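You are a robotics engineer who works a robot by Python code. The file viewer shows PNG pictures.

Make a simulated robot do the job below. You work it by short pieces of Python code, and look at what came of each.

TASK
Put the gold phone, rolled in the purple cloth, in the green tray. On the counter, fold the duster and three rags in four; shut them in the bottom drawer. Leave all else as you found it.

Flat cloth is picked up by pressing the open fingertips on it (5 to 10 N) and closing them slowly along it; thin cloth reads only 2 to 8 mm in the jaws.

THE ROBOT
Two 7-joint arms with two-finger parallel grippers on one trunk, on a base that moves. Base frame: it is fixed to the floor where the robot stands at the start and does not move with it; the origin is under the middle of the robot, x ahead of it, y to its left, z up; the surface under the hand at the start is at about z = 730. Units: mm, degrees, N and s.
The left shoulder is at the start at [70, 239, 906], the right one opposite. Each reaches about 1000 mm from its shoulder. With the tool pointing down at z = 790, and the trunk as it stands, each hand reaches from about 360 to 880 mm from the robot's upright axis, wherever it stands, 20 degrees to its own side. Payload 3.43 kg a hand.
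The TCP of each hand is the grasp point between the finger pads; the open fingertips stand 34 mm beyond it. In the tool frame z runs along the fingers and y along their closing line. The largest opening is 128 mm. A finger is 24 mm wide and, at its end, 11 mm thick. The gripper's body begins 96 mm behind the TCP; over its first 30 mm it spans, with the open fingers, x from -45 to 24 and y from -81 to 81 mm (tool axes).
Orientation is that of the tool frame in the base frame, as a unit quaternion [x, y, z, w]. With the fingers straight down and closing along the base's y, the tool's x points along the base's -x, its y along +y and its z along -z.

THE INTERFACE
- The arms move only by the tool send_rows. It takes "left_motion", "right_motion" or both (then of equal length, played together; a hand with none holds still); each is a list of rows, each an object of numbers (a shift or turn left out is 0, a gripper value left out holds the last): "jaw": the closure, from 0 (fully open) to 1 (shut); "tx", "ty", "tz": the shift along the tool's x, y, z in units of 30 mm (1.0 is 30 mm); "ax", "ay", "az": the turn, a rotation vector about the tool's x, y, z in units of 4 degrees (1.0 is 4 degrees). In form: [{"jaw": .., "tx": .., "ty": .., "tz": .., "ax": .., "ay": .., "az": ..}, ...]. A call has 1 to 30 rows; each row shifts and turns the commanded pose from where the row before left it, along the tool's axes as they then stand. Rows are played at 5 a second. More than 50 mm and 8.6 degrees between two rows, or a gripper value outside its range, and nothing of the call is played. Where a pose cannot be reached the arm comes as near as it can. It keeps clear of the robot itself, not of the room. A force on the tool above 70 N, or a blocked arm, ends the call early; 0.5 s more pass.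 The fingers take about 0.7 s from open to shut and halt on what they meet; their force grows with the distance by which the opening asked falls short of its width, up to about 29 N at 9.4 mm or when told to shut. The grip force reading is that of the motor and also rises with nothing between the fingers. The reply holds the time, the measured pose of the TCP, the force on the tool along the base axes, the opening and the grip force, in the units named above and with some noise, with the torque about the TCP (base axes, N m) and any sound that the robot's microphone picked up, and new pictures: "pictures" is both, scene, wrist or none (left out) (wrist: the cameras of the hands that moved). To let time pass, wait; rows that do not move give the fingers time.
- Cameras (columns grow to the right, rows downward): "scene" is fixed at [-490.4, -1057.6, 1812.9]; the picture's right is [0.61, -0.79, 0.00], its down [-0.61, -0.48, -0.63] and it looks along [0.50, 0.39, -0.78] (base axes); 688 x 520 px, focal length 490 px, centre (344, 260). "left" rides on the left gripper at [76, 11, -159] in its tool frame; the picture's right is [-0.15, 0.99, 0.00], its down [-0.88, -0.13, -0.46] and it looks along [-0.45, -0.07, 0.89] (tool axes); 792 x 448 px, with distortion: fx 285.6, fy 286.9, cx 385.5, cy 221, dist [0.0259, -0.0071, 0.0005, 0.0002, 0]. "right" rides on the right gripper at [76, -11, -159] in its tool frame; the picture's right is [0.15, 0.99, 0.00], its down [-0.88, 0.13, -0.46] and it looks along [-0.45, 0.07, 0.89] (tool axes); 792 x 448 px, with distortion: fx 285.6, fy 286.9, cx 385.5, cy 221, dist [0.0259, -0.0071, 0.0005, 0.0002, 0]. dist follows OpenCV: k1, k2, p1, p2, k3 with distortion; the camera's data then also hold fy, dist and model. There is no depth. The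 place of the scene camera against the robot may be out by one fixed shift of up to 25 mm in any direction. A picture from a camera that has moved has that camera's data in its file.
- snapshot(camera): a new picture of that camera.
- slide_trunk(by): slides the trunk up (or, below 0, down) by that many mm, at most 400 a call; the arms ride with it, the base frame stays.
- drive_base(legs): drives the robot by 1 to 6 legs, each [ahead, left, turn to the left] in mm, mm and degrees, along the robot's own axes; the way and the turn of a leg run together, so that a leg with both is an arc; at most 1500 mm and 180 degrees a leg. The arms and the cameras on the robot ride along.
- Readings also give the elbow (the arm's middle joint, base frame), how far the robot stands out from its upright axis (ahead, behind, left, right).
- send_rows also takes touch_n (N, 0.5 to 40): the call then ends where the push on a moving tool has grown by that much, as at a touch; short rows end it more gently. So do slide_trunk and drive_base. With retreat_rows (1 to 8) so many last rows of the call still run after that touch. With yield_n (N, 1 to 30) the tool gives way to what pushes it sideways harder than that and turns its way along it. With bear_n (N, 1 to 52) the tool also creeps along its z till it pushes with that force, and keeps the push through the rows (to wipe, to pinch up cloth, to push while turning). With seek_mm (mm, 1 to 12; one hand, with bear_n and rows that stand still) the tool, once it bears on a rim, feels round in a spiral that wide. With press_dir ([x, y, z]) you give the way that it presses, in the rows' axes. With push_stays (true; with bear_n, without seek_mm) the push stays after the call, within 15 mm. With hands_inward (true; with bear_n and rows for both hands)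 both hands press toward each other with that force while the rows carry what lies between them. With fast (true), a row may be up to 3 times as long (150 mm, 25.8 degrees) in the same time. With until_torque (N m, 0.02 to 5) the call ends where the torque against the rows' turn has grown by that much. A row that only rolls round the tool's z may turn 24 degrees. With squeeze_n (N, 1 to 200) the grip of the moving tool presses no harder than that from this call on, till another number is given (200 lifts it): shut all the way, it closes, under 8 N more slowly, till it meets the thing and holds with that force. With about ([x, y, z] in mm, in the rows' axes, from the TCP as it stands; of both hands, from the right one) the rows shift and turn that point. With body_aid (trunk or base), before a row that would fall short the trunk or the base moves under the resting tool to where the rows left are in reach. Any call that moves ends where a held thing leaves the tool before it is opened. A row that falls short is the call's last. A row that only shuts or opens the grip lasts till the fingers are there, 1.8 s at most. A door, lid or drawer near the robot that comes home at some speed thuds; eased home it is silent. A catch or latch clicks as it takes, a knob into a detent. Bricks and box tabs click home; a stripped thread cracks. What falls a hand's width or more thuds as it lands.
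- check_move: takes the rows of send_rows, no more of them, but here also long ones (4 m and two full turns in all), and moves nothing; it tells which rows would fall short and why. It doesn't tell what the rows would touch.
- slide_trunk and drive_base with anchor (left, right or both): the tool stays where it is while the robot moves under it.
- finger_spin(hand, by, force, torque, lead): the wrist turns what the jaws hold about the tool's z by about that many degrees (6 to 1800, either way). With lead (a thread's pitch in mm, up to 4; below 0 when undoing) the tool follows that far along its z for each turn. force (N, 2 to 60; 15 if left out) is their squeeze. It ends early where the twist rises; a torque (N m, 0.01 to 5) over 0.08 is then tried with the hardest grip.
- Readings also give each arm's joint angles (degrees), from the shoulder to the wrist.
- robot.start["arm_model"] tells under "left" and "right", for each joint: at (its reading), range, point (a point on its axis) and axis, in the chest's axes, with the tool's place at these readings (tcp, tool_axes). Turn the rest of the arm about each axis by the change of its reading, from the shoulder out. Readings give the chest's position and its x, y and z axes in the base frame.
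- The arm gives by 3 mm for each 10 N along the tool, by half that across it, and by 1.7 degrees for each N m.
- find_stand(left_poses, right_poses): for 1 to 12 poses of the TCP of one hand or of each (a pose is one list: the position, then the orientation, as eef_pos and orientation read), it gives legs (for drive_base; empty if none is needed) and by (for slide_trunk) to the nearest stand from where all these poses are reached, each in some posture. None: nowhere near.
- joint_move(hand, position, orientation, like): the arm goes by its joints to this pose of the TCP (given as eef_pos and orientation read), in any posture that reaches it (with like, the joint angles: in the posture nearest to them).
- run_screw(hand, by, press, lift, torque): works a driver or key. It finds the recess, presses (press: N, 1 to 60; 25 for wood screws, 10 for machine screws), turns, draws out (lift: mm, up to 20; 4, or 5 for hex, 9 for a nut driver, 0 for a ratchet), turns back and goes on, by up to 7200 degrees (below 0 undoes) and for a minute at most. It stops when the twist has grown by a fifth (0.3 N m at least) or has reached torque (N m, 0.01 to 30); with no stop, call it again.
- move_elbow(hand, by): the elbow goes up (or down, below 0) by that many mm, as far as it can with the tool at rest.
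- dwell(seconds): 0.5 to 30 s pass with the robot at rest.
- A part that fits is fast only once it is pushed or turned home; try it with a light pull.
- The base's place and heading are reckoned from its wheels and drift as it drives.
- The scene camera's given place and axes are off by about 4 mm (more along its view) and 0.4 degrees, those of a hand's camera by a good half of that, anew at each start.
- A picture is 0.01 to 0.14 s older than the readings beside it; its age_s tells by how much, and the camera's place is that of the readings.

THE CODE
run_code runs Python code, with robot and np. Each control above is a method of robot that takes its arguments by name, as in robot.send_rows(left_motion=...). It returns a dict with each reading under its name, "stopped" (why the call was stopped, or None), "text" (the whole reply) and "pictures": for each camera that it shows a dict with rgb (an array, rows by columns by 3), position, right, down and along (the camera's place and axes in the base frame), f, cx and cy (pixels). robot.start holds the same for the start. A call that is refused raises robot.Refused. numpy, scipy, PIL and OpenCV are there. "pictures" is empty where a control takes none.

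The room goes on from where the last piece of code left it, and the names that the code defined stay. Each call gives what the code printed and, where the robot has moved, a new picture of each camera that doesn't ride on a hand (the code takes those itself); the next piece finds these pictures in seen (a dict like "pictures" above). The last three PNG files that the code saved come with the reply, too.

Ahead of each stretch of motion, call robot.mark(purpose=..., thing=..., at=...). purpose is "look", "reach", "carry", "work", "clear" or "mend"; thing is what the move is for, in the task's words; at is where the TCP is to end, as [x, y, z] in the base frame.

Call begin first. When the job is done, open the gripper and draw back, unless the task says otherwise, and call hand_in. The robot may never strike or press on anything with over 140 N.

Request:
begin()

```text
The code runs in /workdir/runs/start0.
t: 0.0
left_eef_pos: [603.4, -11.3, 935.0]
left_orientation: [0.0, 1.0, 0.001, -0.001]
left_contact_force: [0.0, 0.0, 0.0]
left_moment: [0.0, 0.0, 0.0]
left_finger_gap: 128.1
left_gripper_force: 0.0
left_joint angles: [120.2, 10.3, -95.6, 76.5, 118.8, -96.8, 66.6]
left_elbow: [441.0, 284.0, 1118.0]
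right_eef_pos: [418.9, -312.1, 865.9]
right_orientation: [-0.001, 1.0, 0.0, -0.001]
right_contact_force: [0.0, 0.0, 0.0]
right_moment: [0.0, 0.0, 0.0]
right_finger_gap: 128.1
right_gripper_force: 0.1
right_joint angles: [128.9, 61.8, -101.3, 127.7, -61.6, 97.4, -114.1]
right_elbow: [254.0, -602.0, 1046.0]
trunk travel left (down, up): [-386.0, 554.0]
robot x, y, heading: [-1.3, -1.3, -0.3]
stands out: [660.0, 300.0, 360.0, 680.0]
chest position: [3.4, -1.3, 905.3]
chest axes: [[1.0, 0.0, -0.0037], [0.0, 1.0, 0.0015], [0.0037, -0.0015, 1.0]]
at 0 s; pictures: scene
```

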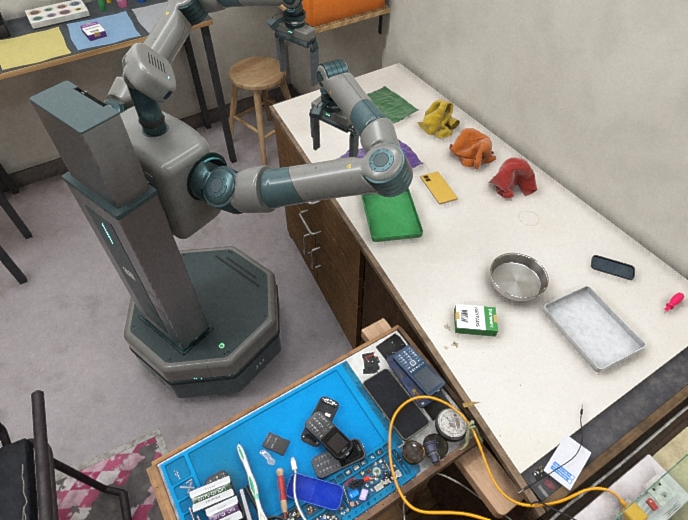

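```python
from PIL import Image
import cv2, json
print(robot.start.keys())
print(robot.start["arm_model"])
def save(p,name,scale=1):
    im=Image.fromarray(p['rgb'])
    if scale!=1: im=im.resize((int(im.width*scale),int(im.height*scale)),Image.LANCZOS)
    im.save(name)
sn={}
for c in ['scene','left','right']:
    r=robot.snapshot(camera=c)
    p=r['pictures'][c]
    sn[c]=p
    print({k:v for k,v in p.items() if k!='rgb'})
save(sn['scene'],'s.png',2);save(sn['left'],'l.png',2);save(sn['right'],'r.png',2)
print(r.keys()); print(r['text'])
```

```text
dict_keys(['stopped', 'text', 't', 'left_eef_pos', 'left_orientation', 'left_contact_force', 'left_moment', 'left_finger_gap', 'left_gripper_force', 'left_joint angles', 'left_elbow', 'right_eef_pos', 'right_orientation', 'right_contact_force', 'right_moment', 'right_finger_gap', 'right_gripper_force', 'right_joint angles', 'right_elbow', 'trunk travel left (down, up)', 'robot x, y, heading', 'stands out', 'chest position', 'chest axes', 'pictures', 'arm_model'])
{'left': {'at': [120.16, 10.25, -95.6, 76.54, 118.8, -96.81, 66.6], 'range': [[-66.0, 170.0], [-23.0, 147.0], [-147.0, 147.0], [2.0, 144.0], [-164.0, 164.0], [-115.0, 115.0], [-172.0, 172.0]], 'point': [[66.6, 164.6, 0.4], [66.6, 240.8, 0.3], [175.7, 263.7, 64.2], [436.9, 285.4, 213.5], [504.8, 200.4, 242.5], [595.0, -8.1, 270.5], [595.3, -8.2, 215.5]], 'axis': [[0.0, -1.0, 0.0015], [-0.5057, 0.0013, 0.8627], [-0.8489, -0.1787, -0.4974], [0.4883, 0.0947, -0.8675], [-0.3942, 0.9108, -0.1224], [-0.9175, -0.3977, -0.0045], [-0.0057, 0.0018, 1.0]], 'slides': [False, False, False, False, False, False, False], 'tcp': [596.3, -8.5, 34.5], 'tool_axes': [[-1.0, -0.0006, -0.0057], [-0.0006, 1.0, -0.0018], [0.0057, -0.0018, -1.0]]}, 'right': {'at': [128.93, 61.77, -101.28, 127.67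, -61.6, 97.36, -114.14], 'range': [[-66.0, 170.0], [-23.0, 147.0], [-147.0, 147.0], [2.0, 144.0], [-164.0, 164.0], [-115.0, 115.0], [-172.0, 172.0]], 'point': [[66.6, -162.0, 0.8], [66.6, -238.1, 1.0], [113.7, -351.3, 39.5], [249.6, -600.2, 142.3], [318.5, -516.2, 171.6], [410.9, -308.8, 200.9], [411.3, -309.0, 145.9]], 'axis': [[0.0, -1.0, 0.0015], [0.6313, -0.0011, -0.7755], [0.3668, -0.8807, 0.2999], [-0.4854, 0.0938, 0.8692], [0.4041, 0.9057, 0.1279], [-0.9129, 0.4082, -0.0066], [0.0059, -0.003, -1.0]], 'slides': [False, False, False, False, False, False, False], 'tcp': [412.3, -309.5, -35.1], 'tool_axes': [[-1.0, -0.0009, -0.0059], [-0.0009, 1.0, -0.003], [0.0059, -0.003, -1.0]]}}
{'position': array([ -490.4, -1057.6,  1812.9]), 'right': array([ 0.6145, -0.7889,  0.    ]), 'down': array([-0.6129, -0.4775, -0.6295]), 'along': array([ 0.4966,  0.3869, -0.777 ]), 'f': 490.2, 'cx': 344.0, 'cy': 260.0, 'age_s': 0.071}
{'position': array([ 527.4,   -1.6, 1095.1]), 'right': array([1.458e-01, 9.893e-01, 3.000e-04]), 'down': array([ 0.8813, -0.1301,  0.4543]), 'along': array([ 0.4495, -0.0661, -0.8908]), 'f': 285.6, 'cx': 385.5, 'cy': 221.0, 'fy': 286.9, 'dist': array([ 0.0259, -0.0071,  0.0005,  0.0002,  0.    ]), 'model': 'radial', 'age_s': 0.036}
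{'position': array([ 342.2, -323.8, 1026.6]), 'right': array([-1.471e-01,  9.891e-01, -5.000e-04]), 'down': array([0.881 , 0.1312, 0.4545]), 'along': array([ 0.4496,  0.0664, -0.8907]), 'f': 285.6, 'cx': 385.5, 'cy': 221.0, 'fy': 286.9, 'dist': array([ 0.0259, -0.0071,  0.0005,  0.0002,  0.    ]), 'model': 'radial', 'age_s': 0.038}
dict_keys(['stopped', 'text', 'taken', 'pictures'])
taken
at 0 s; pictures: s.png, l.png, r.png
```

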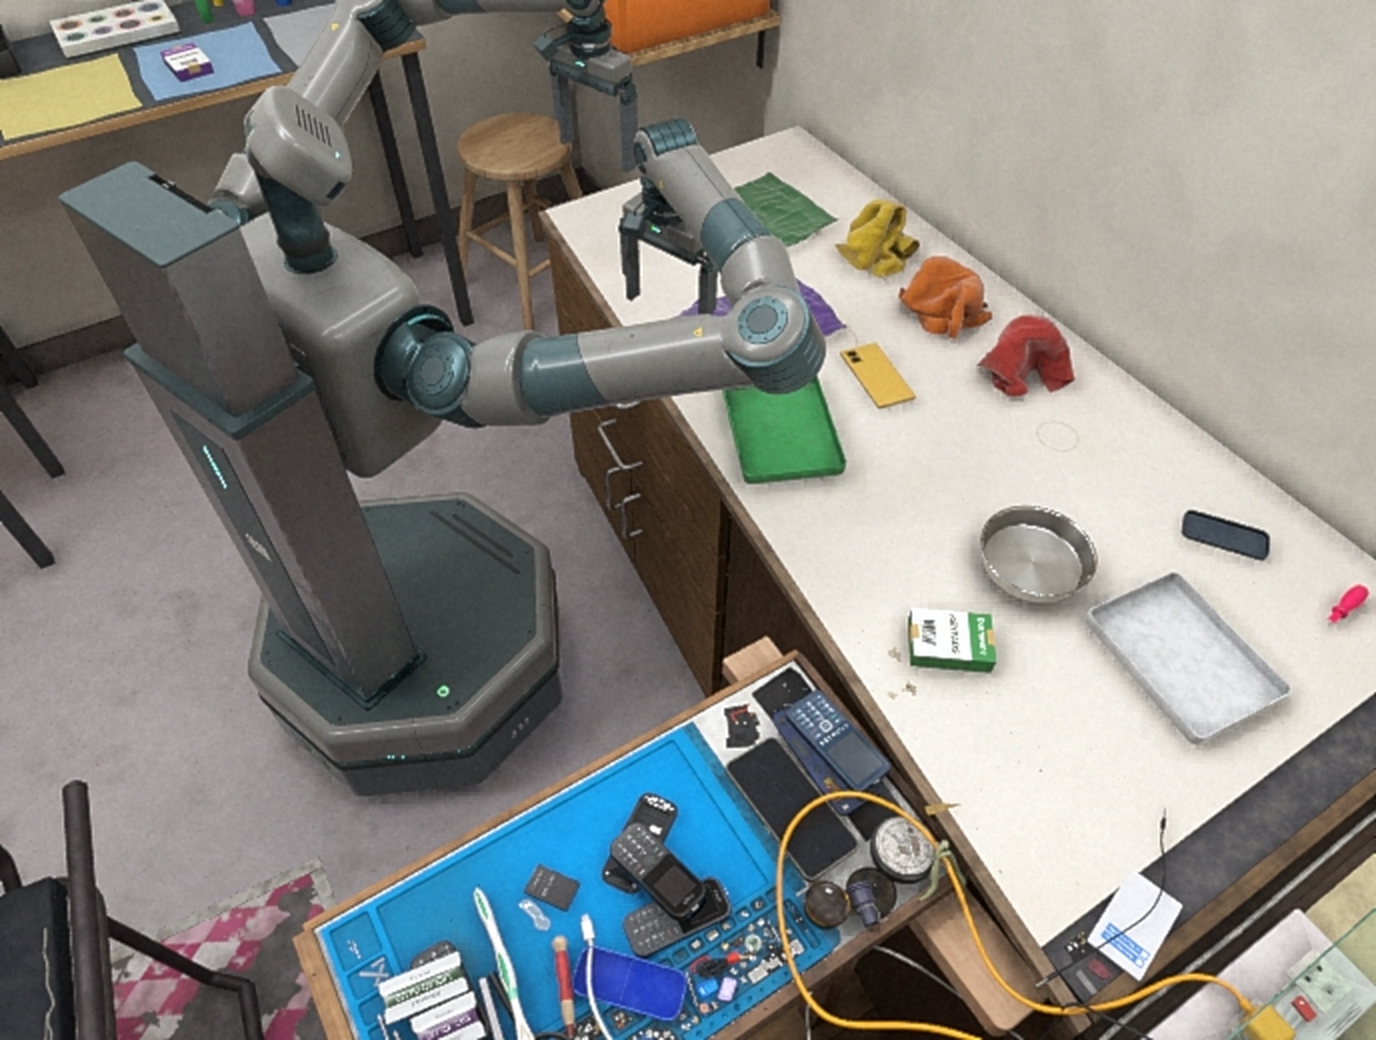

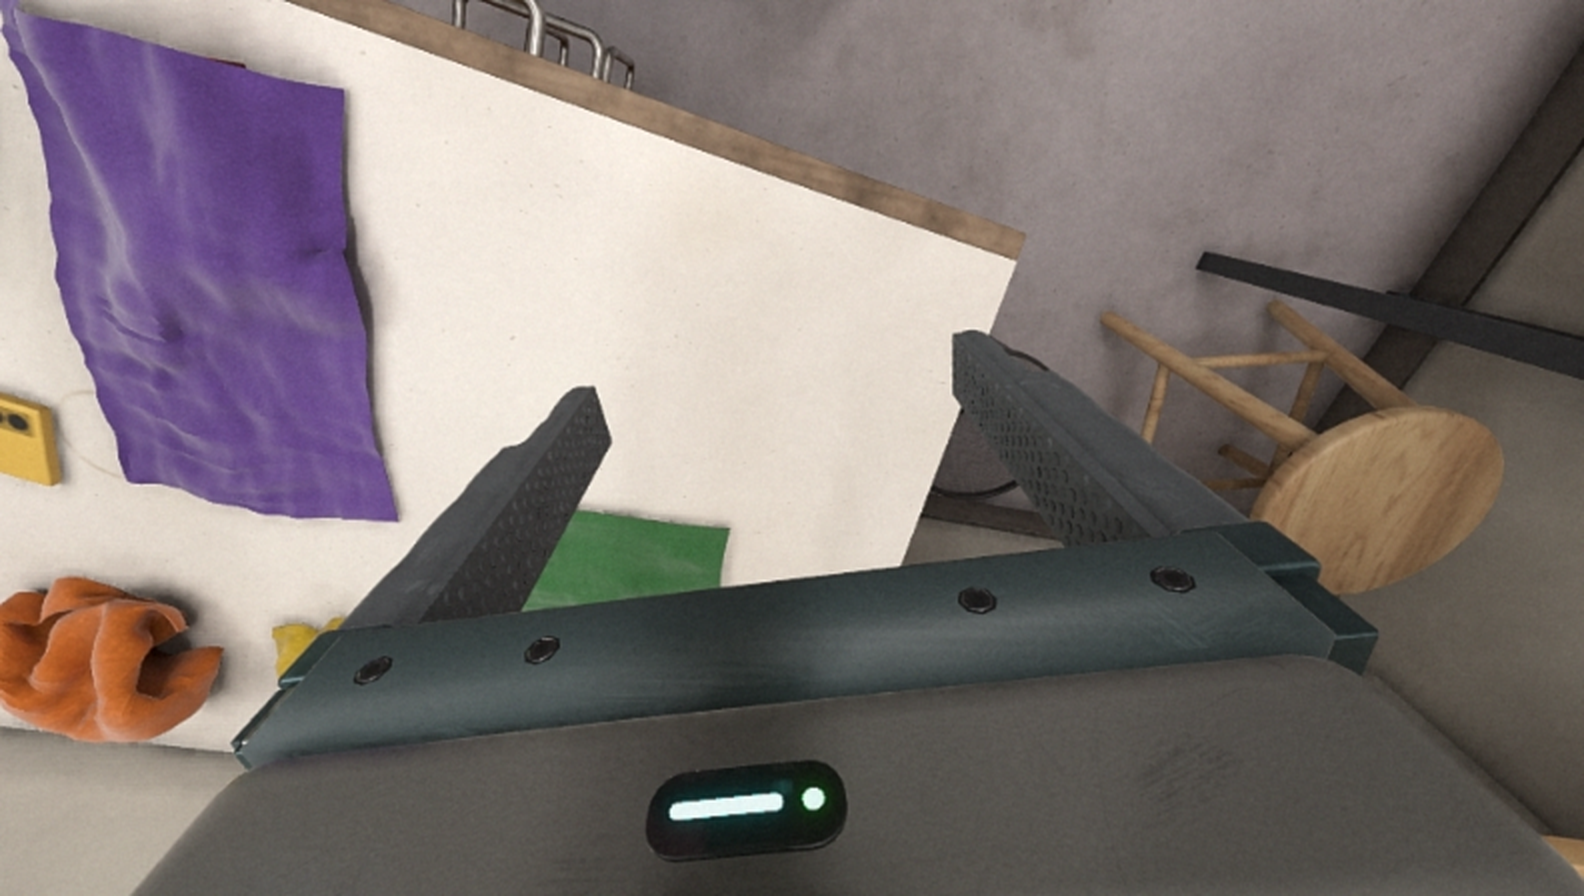

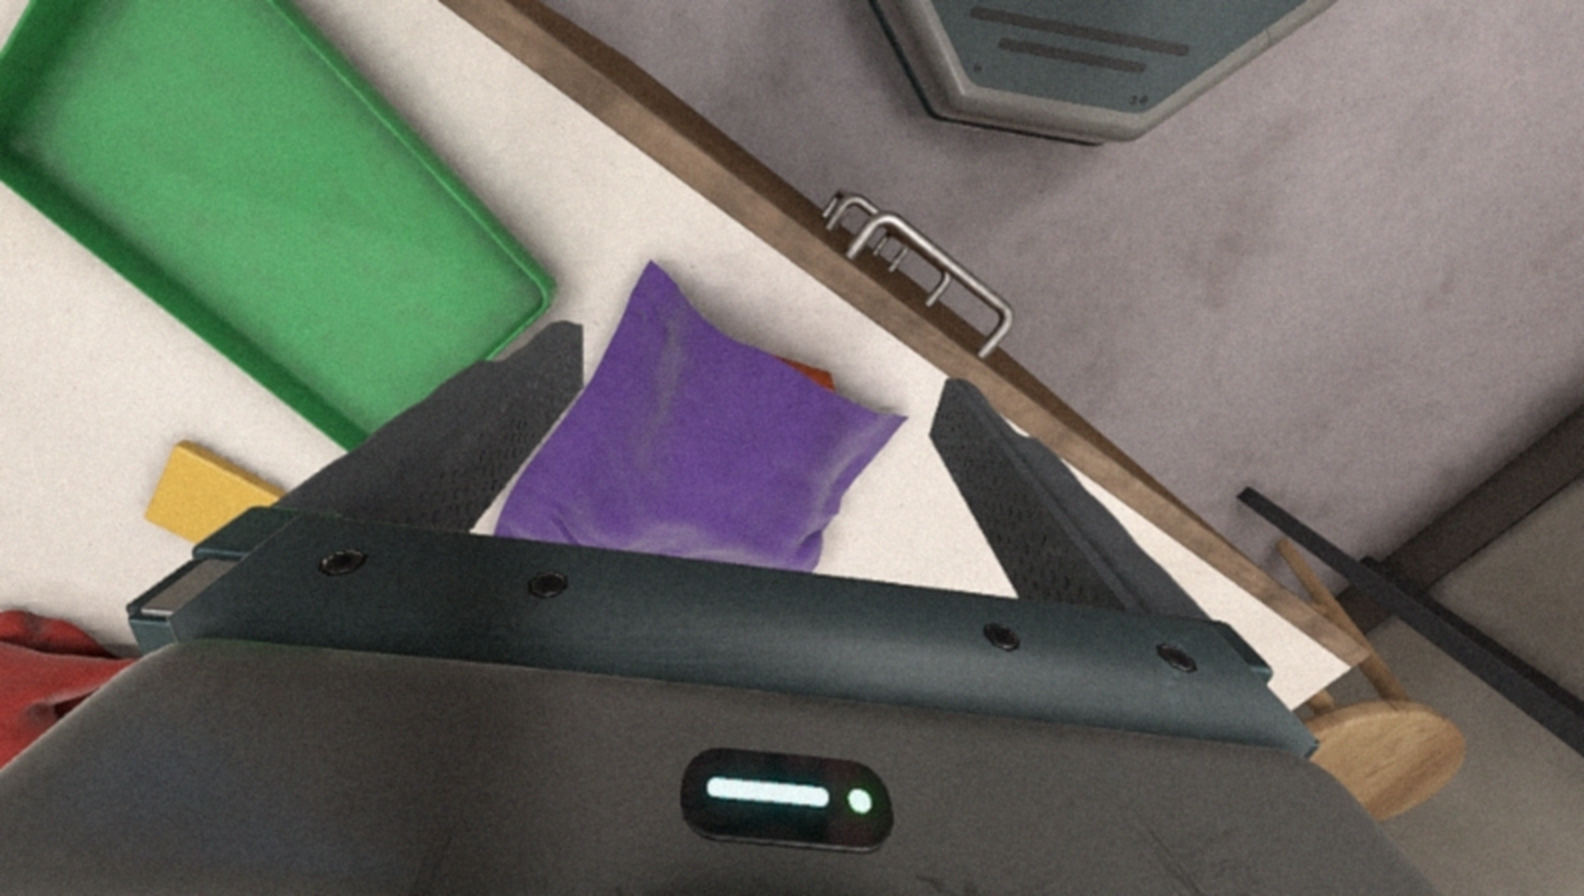

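```python
from scipy.spatial.transform import Rotation as Rot, Slerp
def proj(p,P):
    P=np.asarray(P,float); d=P-p['position']
    x=d@p['right'];y=d@p['down'];z=d@p['along']
    xn=x/z;yn=y/z
    if 'dist' in p:
        k1,k2,p1,p2,k3=p['dist'];r2=xn*xn+yn*yn
        f=1+k1*r2+k2*r2**2+k3*r2**3
        xd=xn*f+2*p1*xn*yn+p2*(r2+2*xn*xn); yd=yn*f+p1*(r2+2*yn*yn)+2*p2*xn*yn
        bad=(r2>4.5)|(z<=0)
        u=np.where(bad,-1e4,p['f']*xd+p['cx']);v=np.where(bad,-1e4,p['fy']*yd+p['cy'])
        return np.stack([u,v],-1)
    return np.stack([p['f']*xn+p['cx'],p['f']*yn+p['cy']],-1)
def ray(p,u,v):
    if 'dist' in p:
        K=np.array([[p['f'],0,p['cx']],[0,p['fy'],p['cy']],[0,0,1]])
        xn,yn=cv2.undistortPoints(np.array([[[u,v]]],float),K,np.array(p['dist']))[0,0]
    else: xn=(u-p['cx'])/p['f'];yn=(v-p['cy'])/p['f']
    d=xn*p['right']+yn*p['down']+p['along']; return d/np.linalg.norm(d)
def bp(p,u,v,z=730):
    d=ray(p,u,v); return p['position']+d*(z-p['position'][2])/d[2]
def tri(*obs):
    A=np.zeros((3,3));b=np.zeros(3)
    for p,u,v in obs:
        d=ray(p,u,v);M=np.eye(3)-np.outer(d,d);A+=M;b+=M@p['position']
    X=np.linalg.solve(A,b)
    return X,[float(np.linalg.norm(proj(p,X)-[u,v])) for p,u,v in obs]
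def top(p,name,x0=200,x1=1200,y0=-700,y1=400,z=730,s=1.0,grid=100):
    # picture: up=+x, left=+y
    H=int((x1-x0)*s);W=int((y1-y0)*s)
    X=x1-(np.arange(H)+.5)/s;Y=y1-(np.arange(W)+.5)/s
    P=np.stack(list(np.meshgrid(X,Y,indexing='ij'))+[np.full((H,W),z)],-1)
    uv=proj(p,P).astype(np.float32)
    im=cv2.remap(p['rgb'],uv[...,0],uv[...,1],cv2.INTER_CUBIC)
    im=np.ascontiguousarray(im)
    if grid:
      for x in range(int(np.ceil(x0/grid))*grid,int(x1)+1,grid):
        r=int((x1-x)*s);ov=im.copy();cv2.line(ov,(0,r),(W,r),(0,0,255),1);im=cv2.addWeighted(ov,.3,im,.7,0);cv2.putText(im,str(x),(2,r-2),0,.45,(0,0,255),1)
      for y in range(int(np.ceil(y0/grid))*grid,int(y1)+1,grid):
        c=int((y1-y)*s);ov=im.copy();cv2.line(ov,(c,0),(c,H),(0,0,255),1);im=cv2.addWeighted(ov,.3,im,.7,0);cv2.putText(im,str(y),(c+2,12),0,.45,(0,0,255),1)
    if name: Image.fromarray(im).save(name)
    return im
top(sn['scene'],'a.png',100,1200,-1000,400)
top(sn['left'],'b.png',100,1200,-1000,400)
top(sn['right'],'c.png',100,1200,-1000,400)
```

```text
at 0 s; pictures: a.png, b.png, c.png
```

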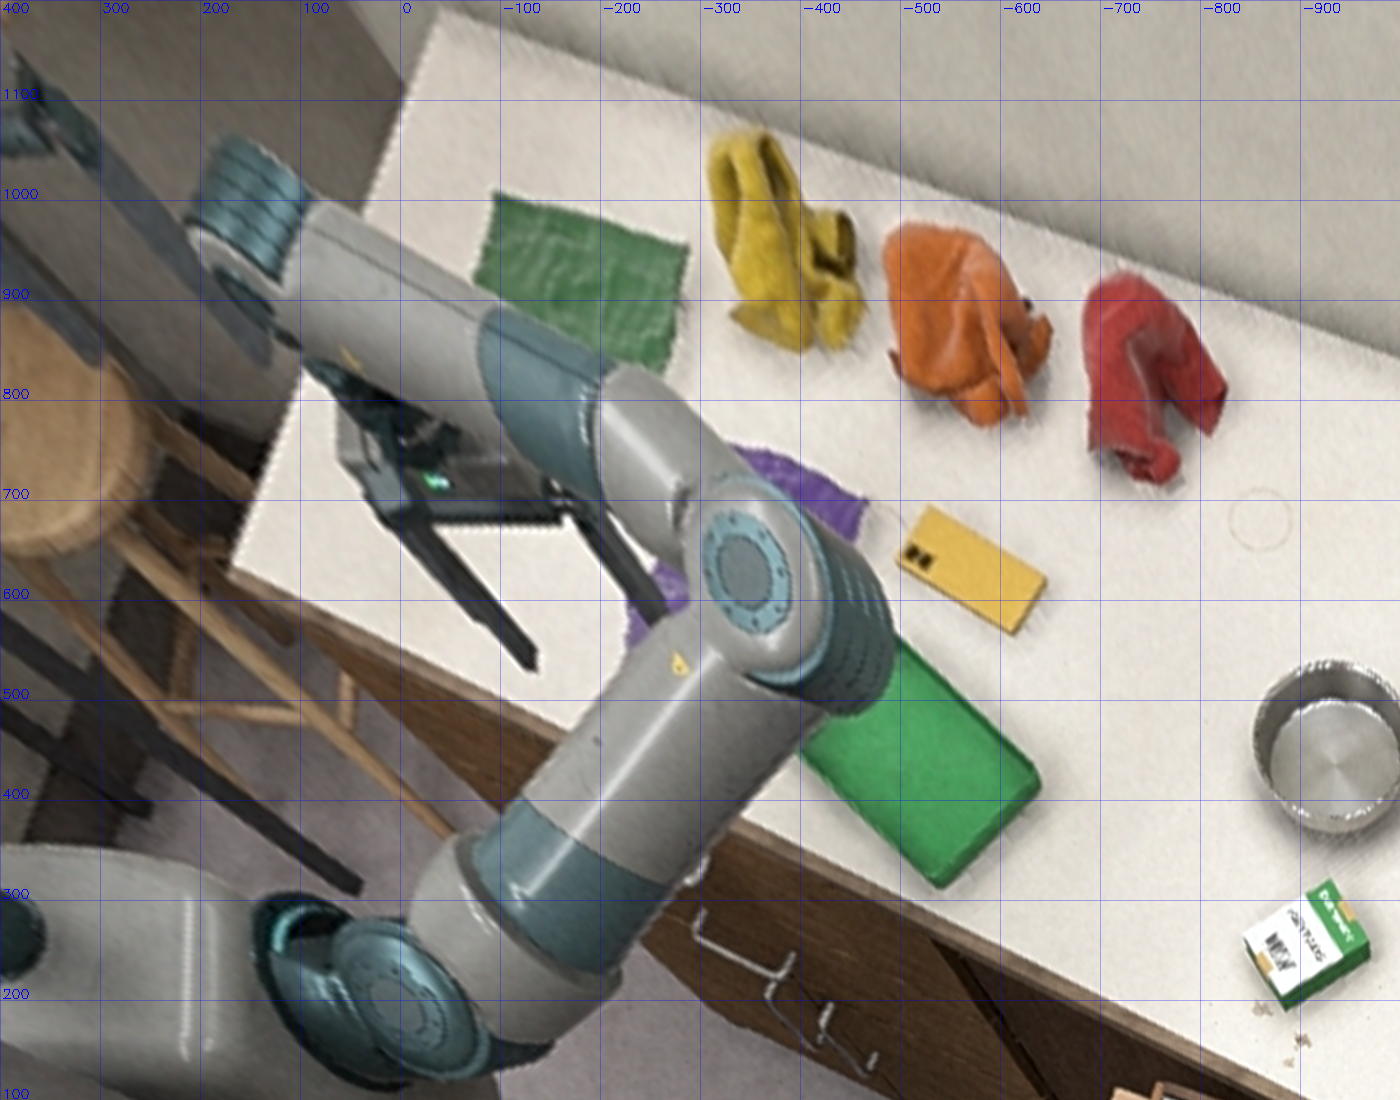

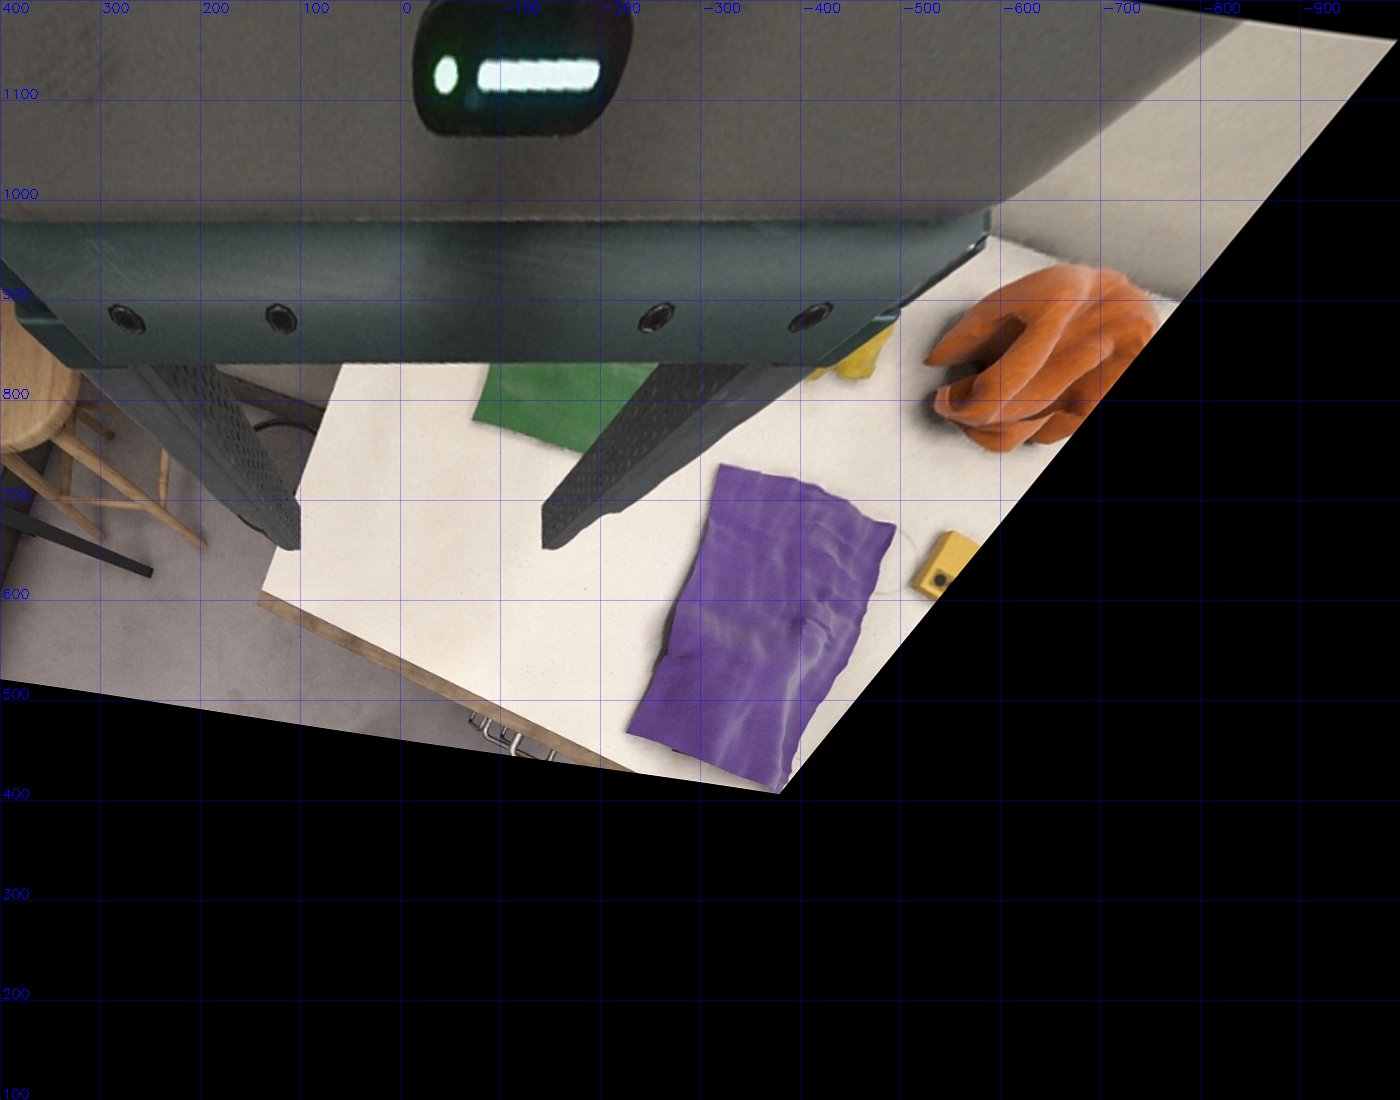

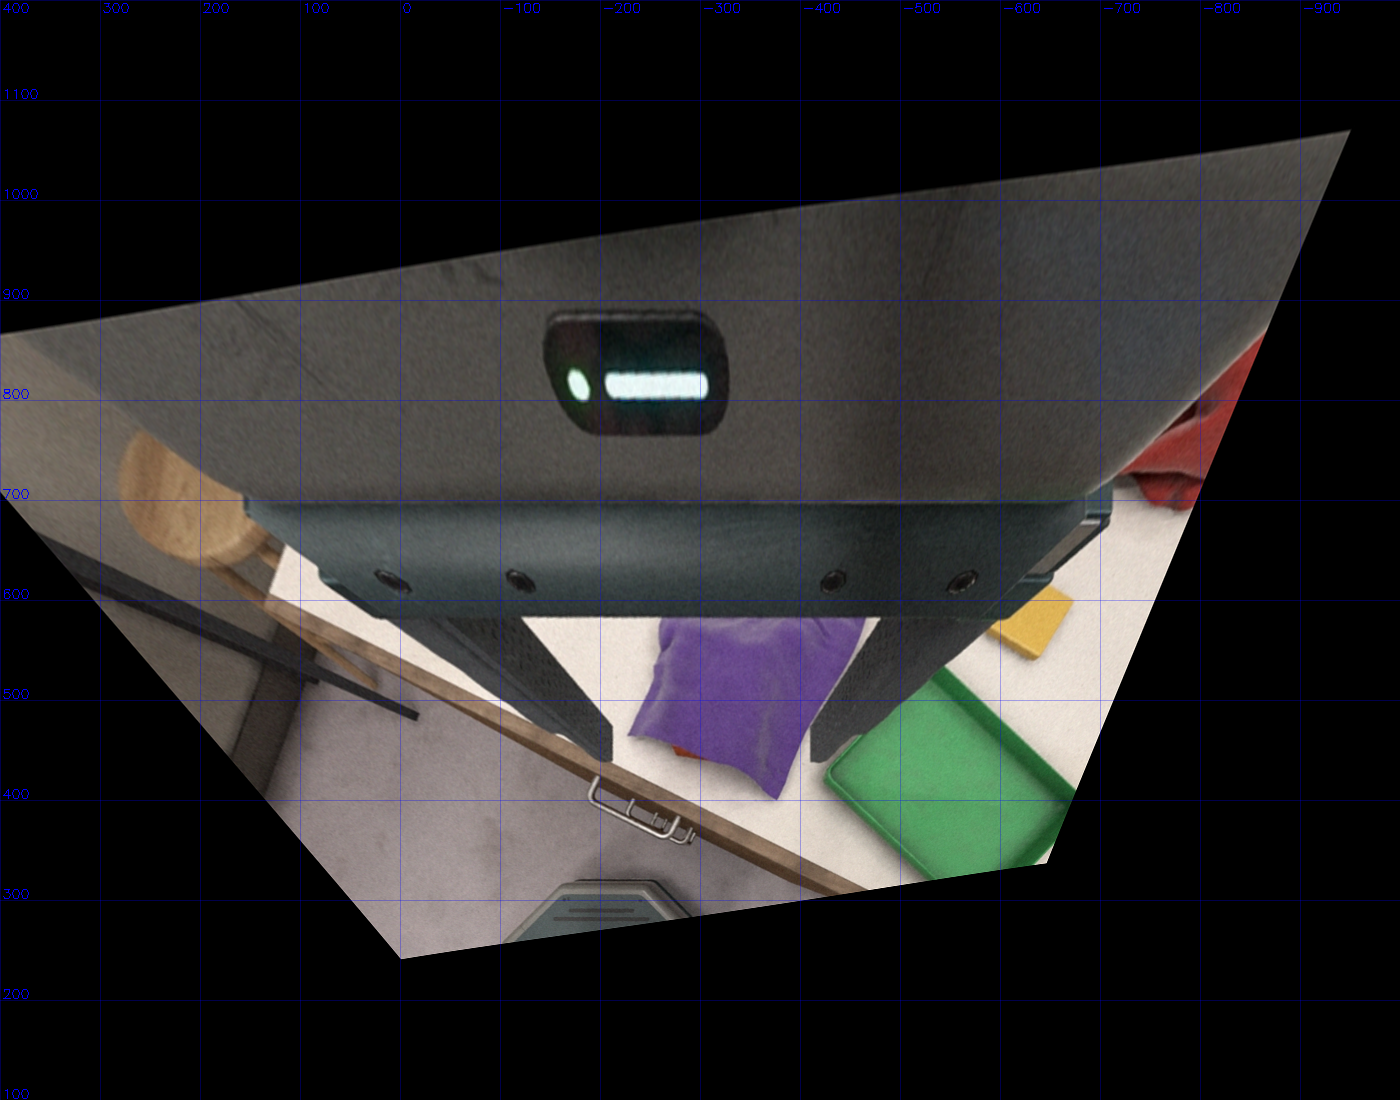

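```python
def crop(p,name,u0,v0,u1,v1,s):
    im=Image.fromarray(p['rgb']).crop((u0,v0,u1,v1)).resize((int((u1-u0)*s),int((v1-v0)*s)),Image.BICUBIC)
    if name: im.save(name)
    return im
def avg(c,n=6):
    ps=[robot.snapshot(camera=c)['pictures'][c] for i in range(n)]
    p=dict(ps[-1]);p['rgb']=np.mean([q['rgb'] for q in ps],0).round().astype(np.uint8);return p
s0=avg('scene');l0=avg('left');r0=avg('right')
crop(r0,'a.png',230,80,530,300,5)
crop(l0,'b.png',0,0,340,280,4)
crop(s0,'c.png',250,60,560,340,4.5)
```

```text
at 0 s; pictures: a.png, b.png, c.png
```

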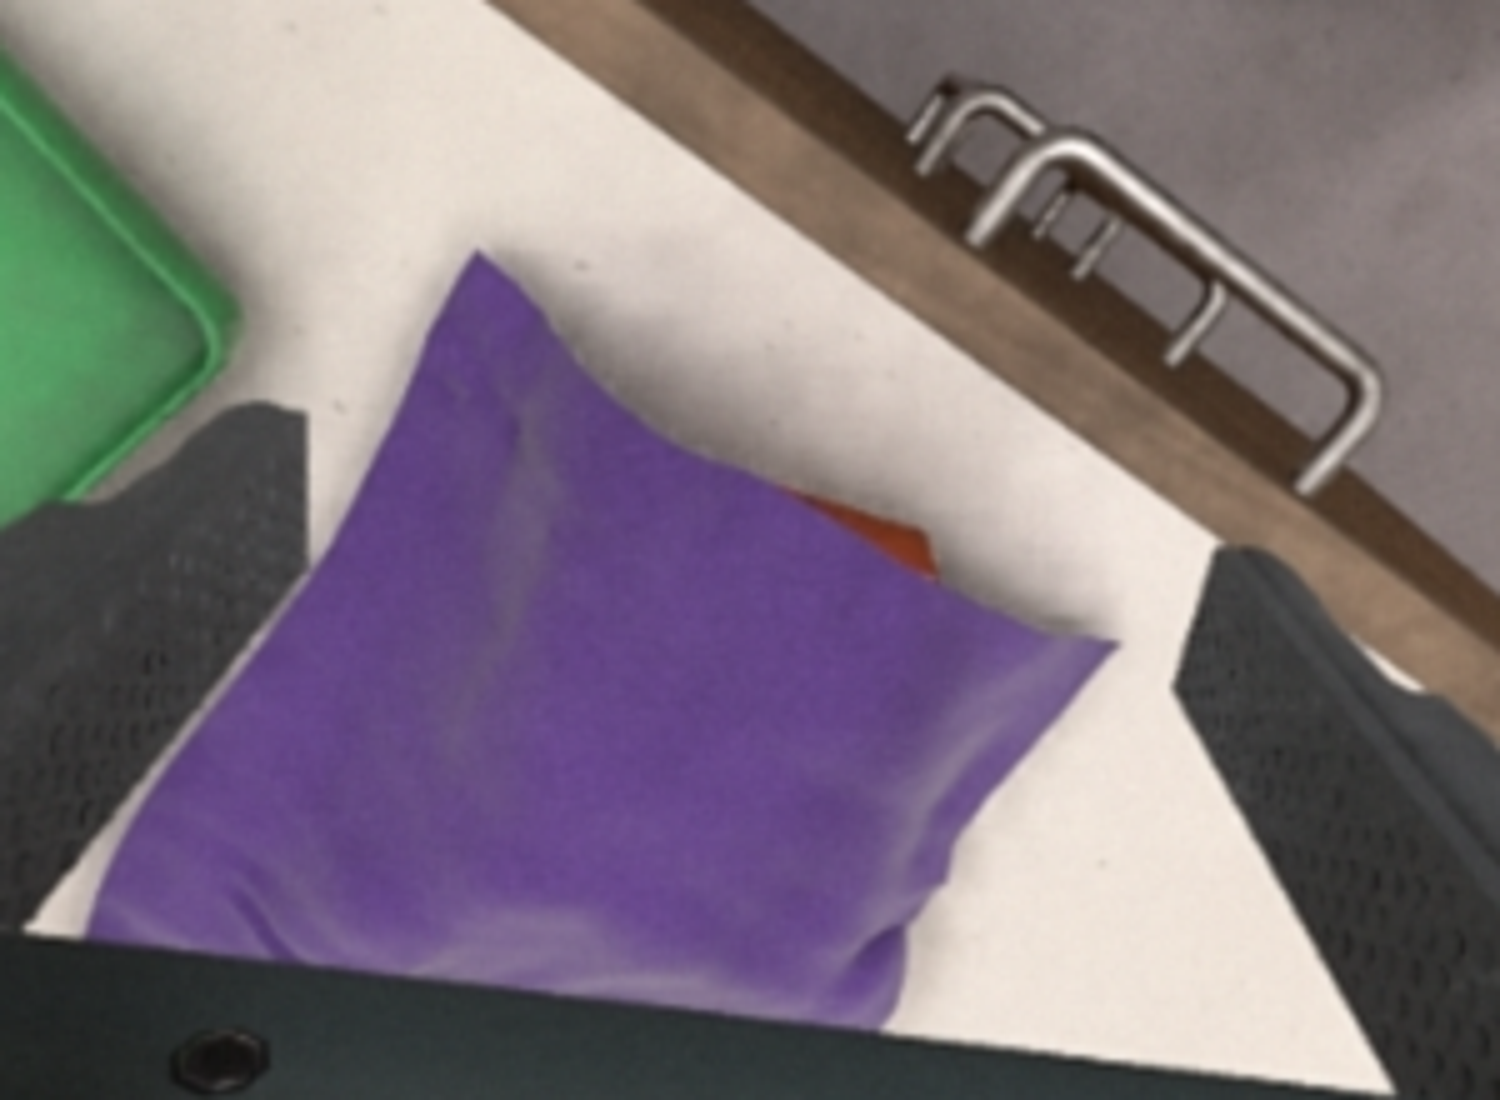

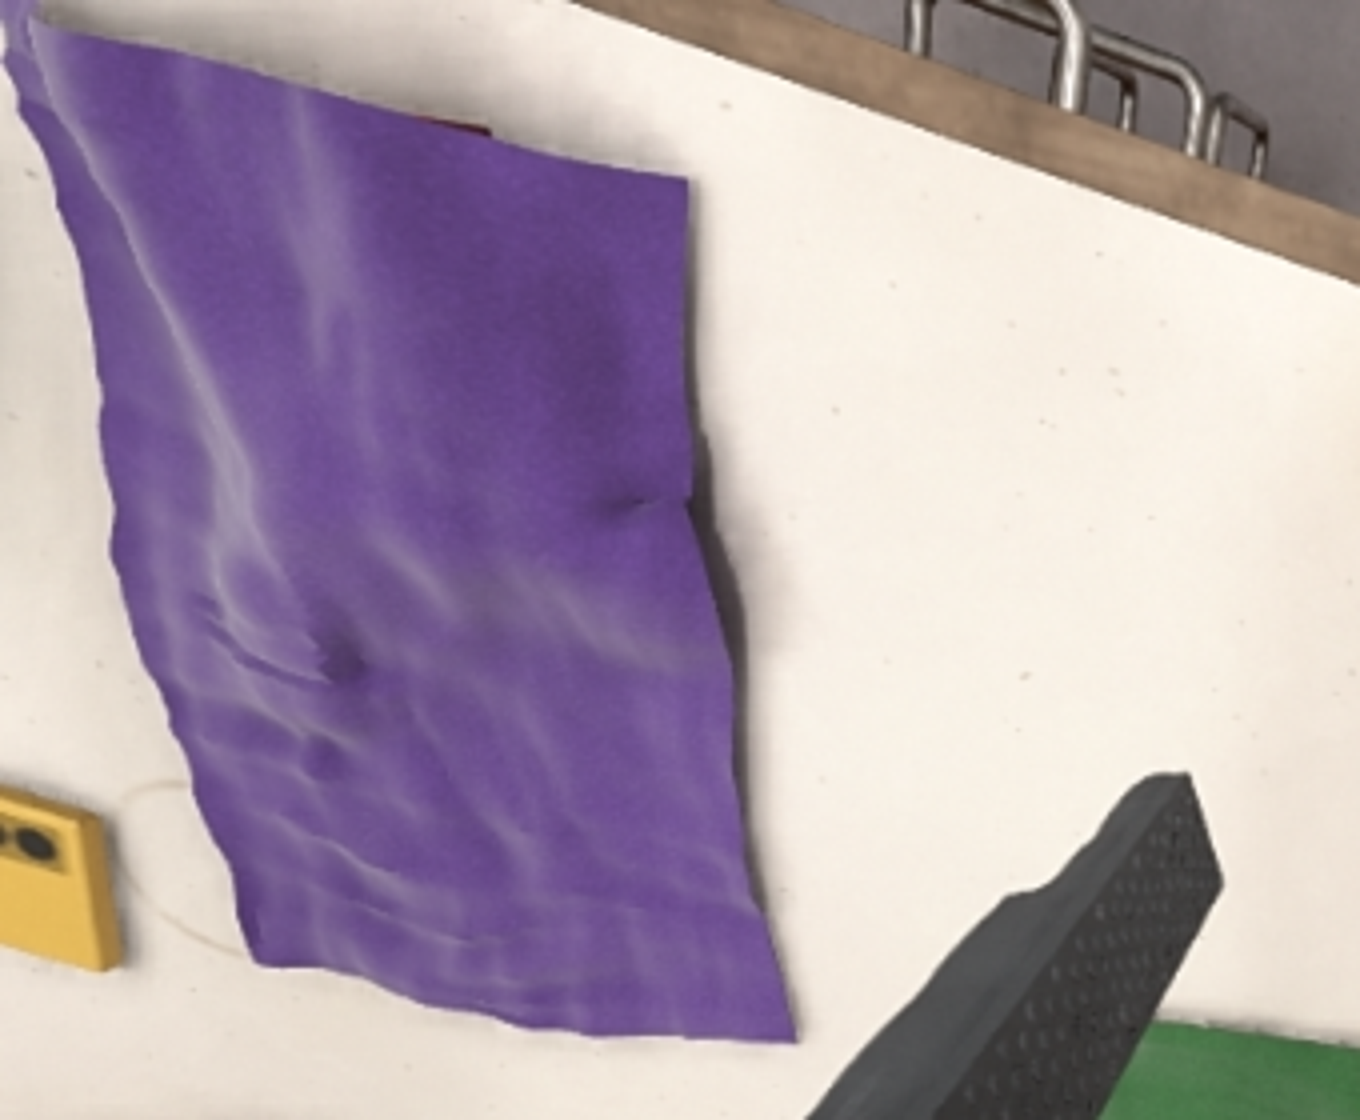

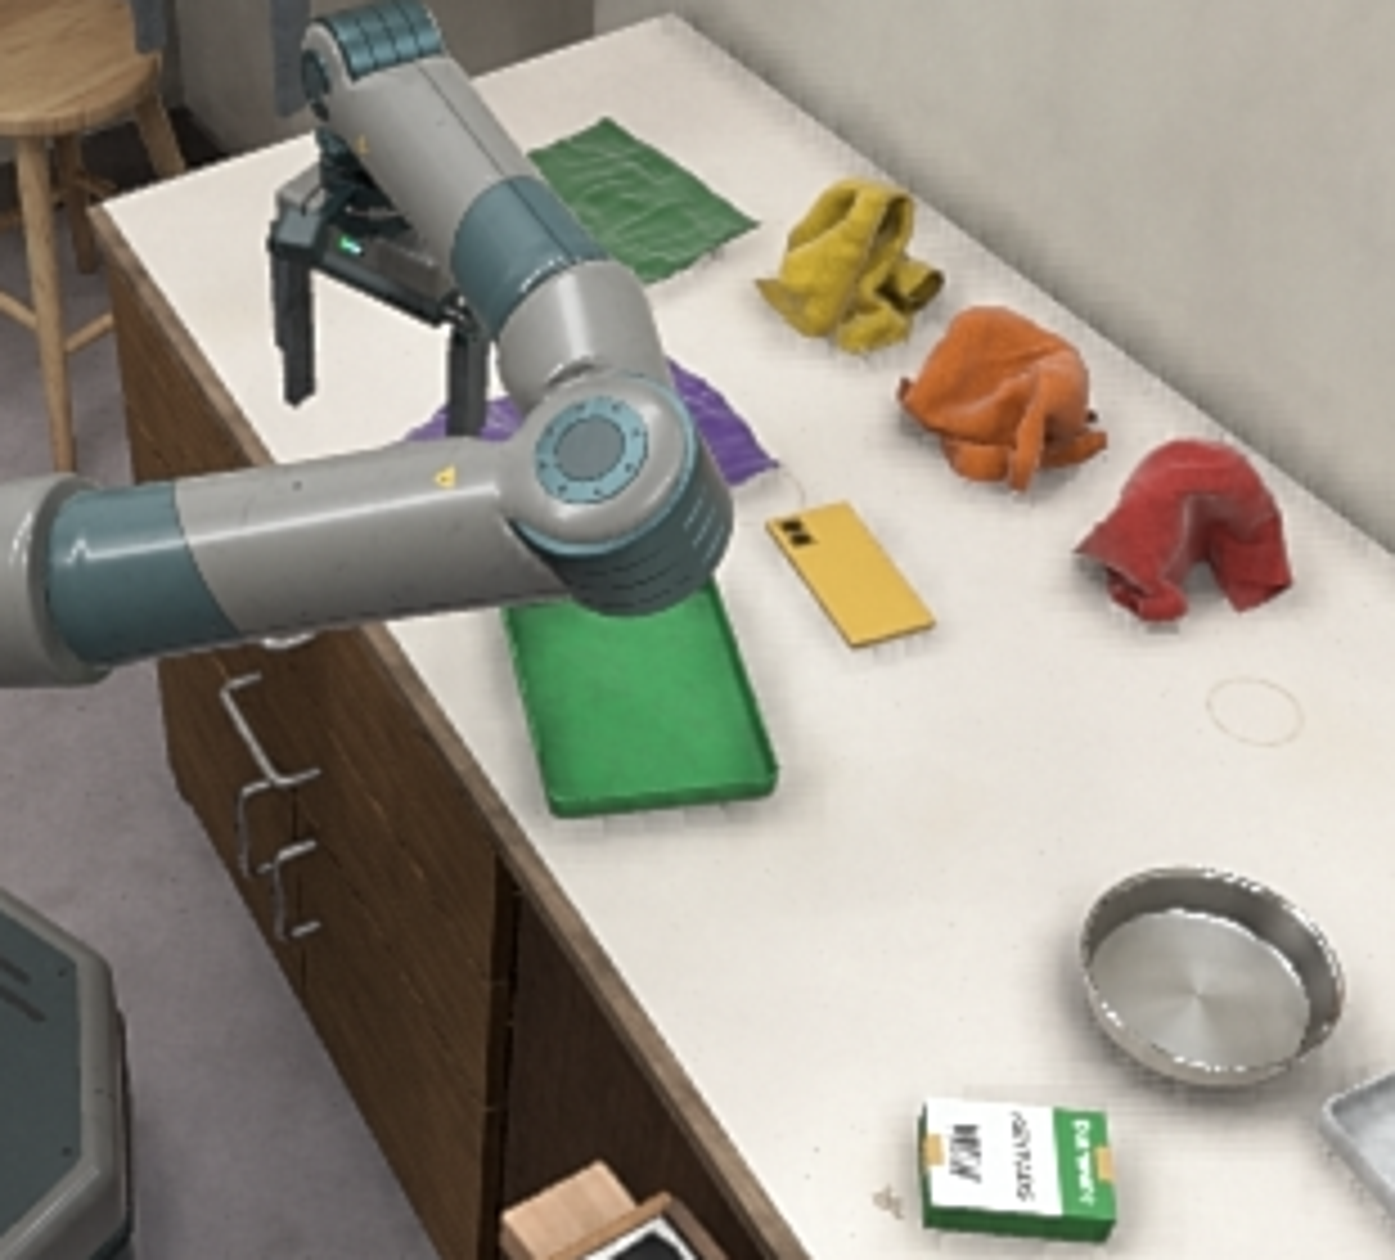

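```python
np.set_printoptions(precision=1,suppress=True)
def R_(x,y): return (r0,230+x/5-.5,80+y/5-.5)
def L_(x,y): return (l0,x/4-.5,y/4-.5)
def S_(x,y): return (s0,250+x/4.5-.5,60+y/4.5-.5)
print('purple NL',tri(L_(688,178),R_(1120,642)))
print('red corner',tri(L_(490,128),R_(922,530)))
print('counter corner',tri((l0,1024/2-.5,234/2-.5),(r0,1371/2-.5,650/2-.5)))
print('counter corner in',tri((l0,1016/2-.5,260/2-.5),(r0,1350/2-.5,669/2-.5)))
print('top handle L bend',tri(L_(1068,12),R_(1368,385)))
print('2nd handle L bend',tri(L_(1188,70),R_(1218,292)))
print('speck',tri(L_(725,104),R_(1103,862)),tri(L_(835,410),R_(1103,862)),tri(L_(893,285),R_(1103,862)))
crop(s0,'a.png',270,180,370,300,10)
crop(l0,'b.png',210,0,340,60,10)
crop(r0,'c.png',400,80,520,190,10)
```

```text
purple NL (array([ 465.9, -227. ,  727.1]), [0.6996703141476711, 0.6557157950885628])
red corner (array([ 447.3, -276.5,  722.9]), [0.5608305359704914, 0.5460361244786803])
counter corner (array([595.7, 144.7, 722.8]), [0.36139412422488904, 0.29685869924634445])
counter corner in (array([611.7, 138.9, 725.1]), [1.383982828590445, 1.2259989739692625])
top handle L bend (array([ 421.7, -144.6,  622.8]), [1.294631311695766, 1.1160886582938074])
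2nd handle L bend (array([ 420.4, -145.2,  479. ]), [1.8675103491936516, 1.6544175859285764])
speck (array([ 478.8, -212.1,  761.3]), [29.474079700396643, 26.73160777008241]) (array([ 526.4, -214.8,  723.9]), [0.40181921387695835, 0.4042564739882175]) (array([ 512. , -202.1,  717.7]), [16.998245961453634, 15.687429043392372])
at 0 s; pictures: a.png, b.png, c.png
```

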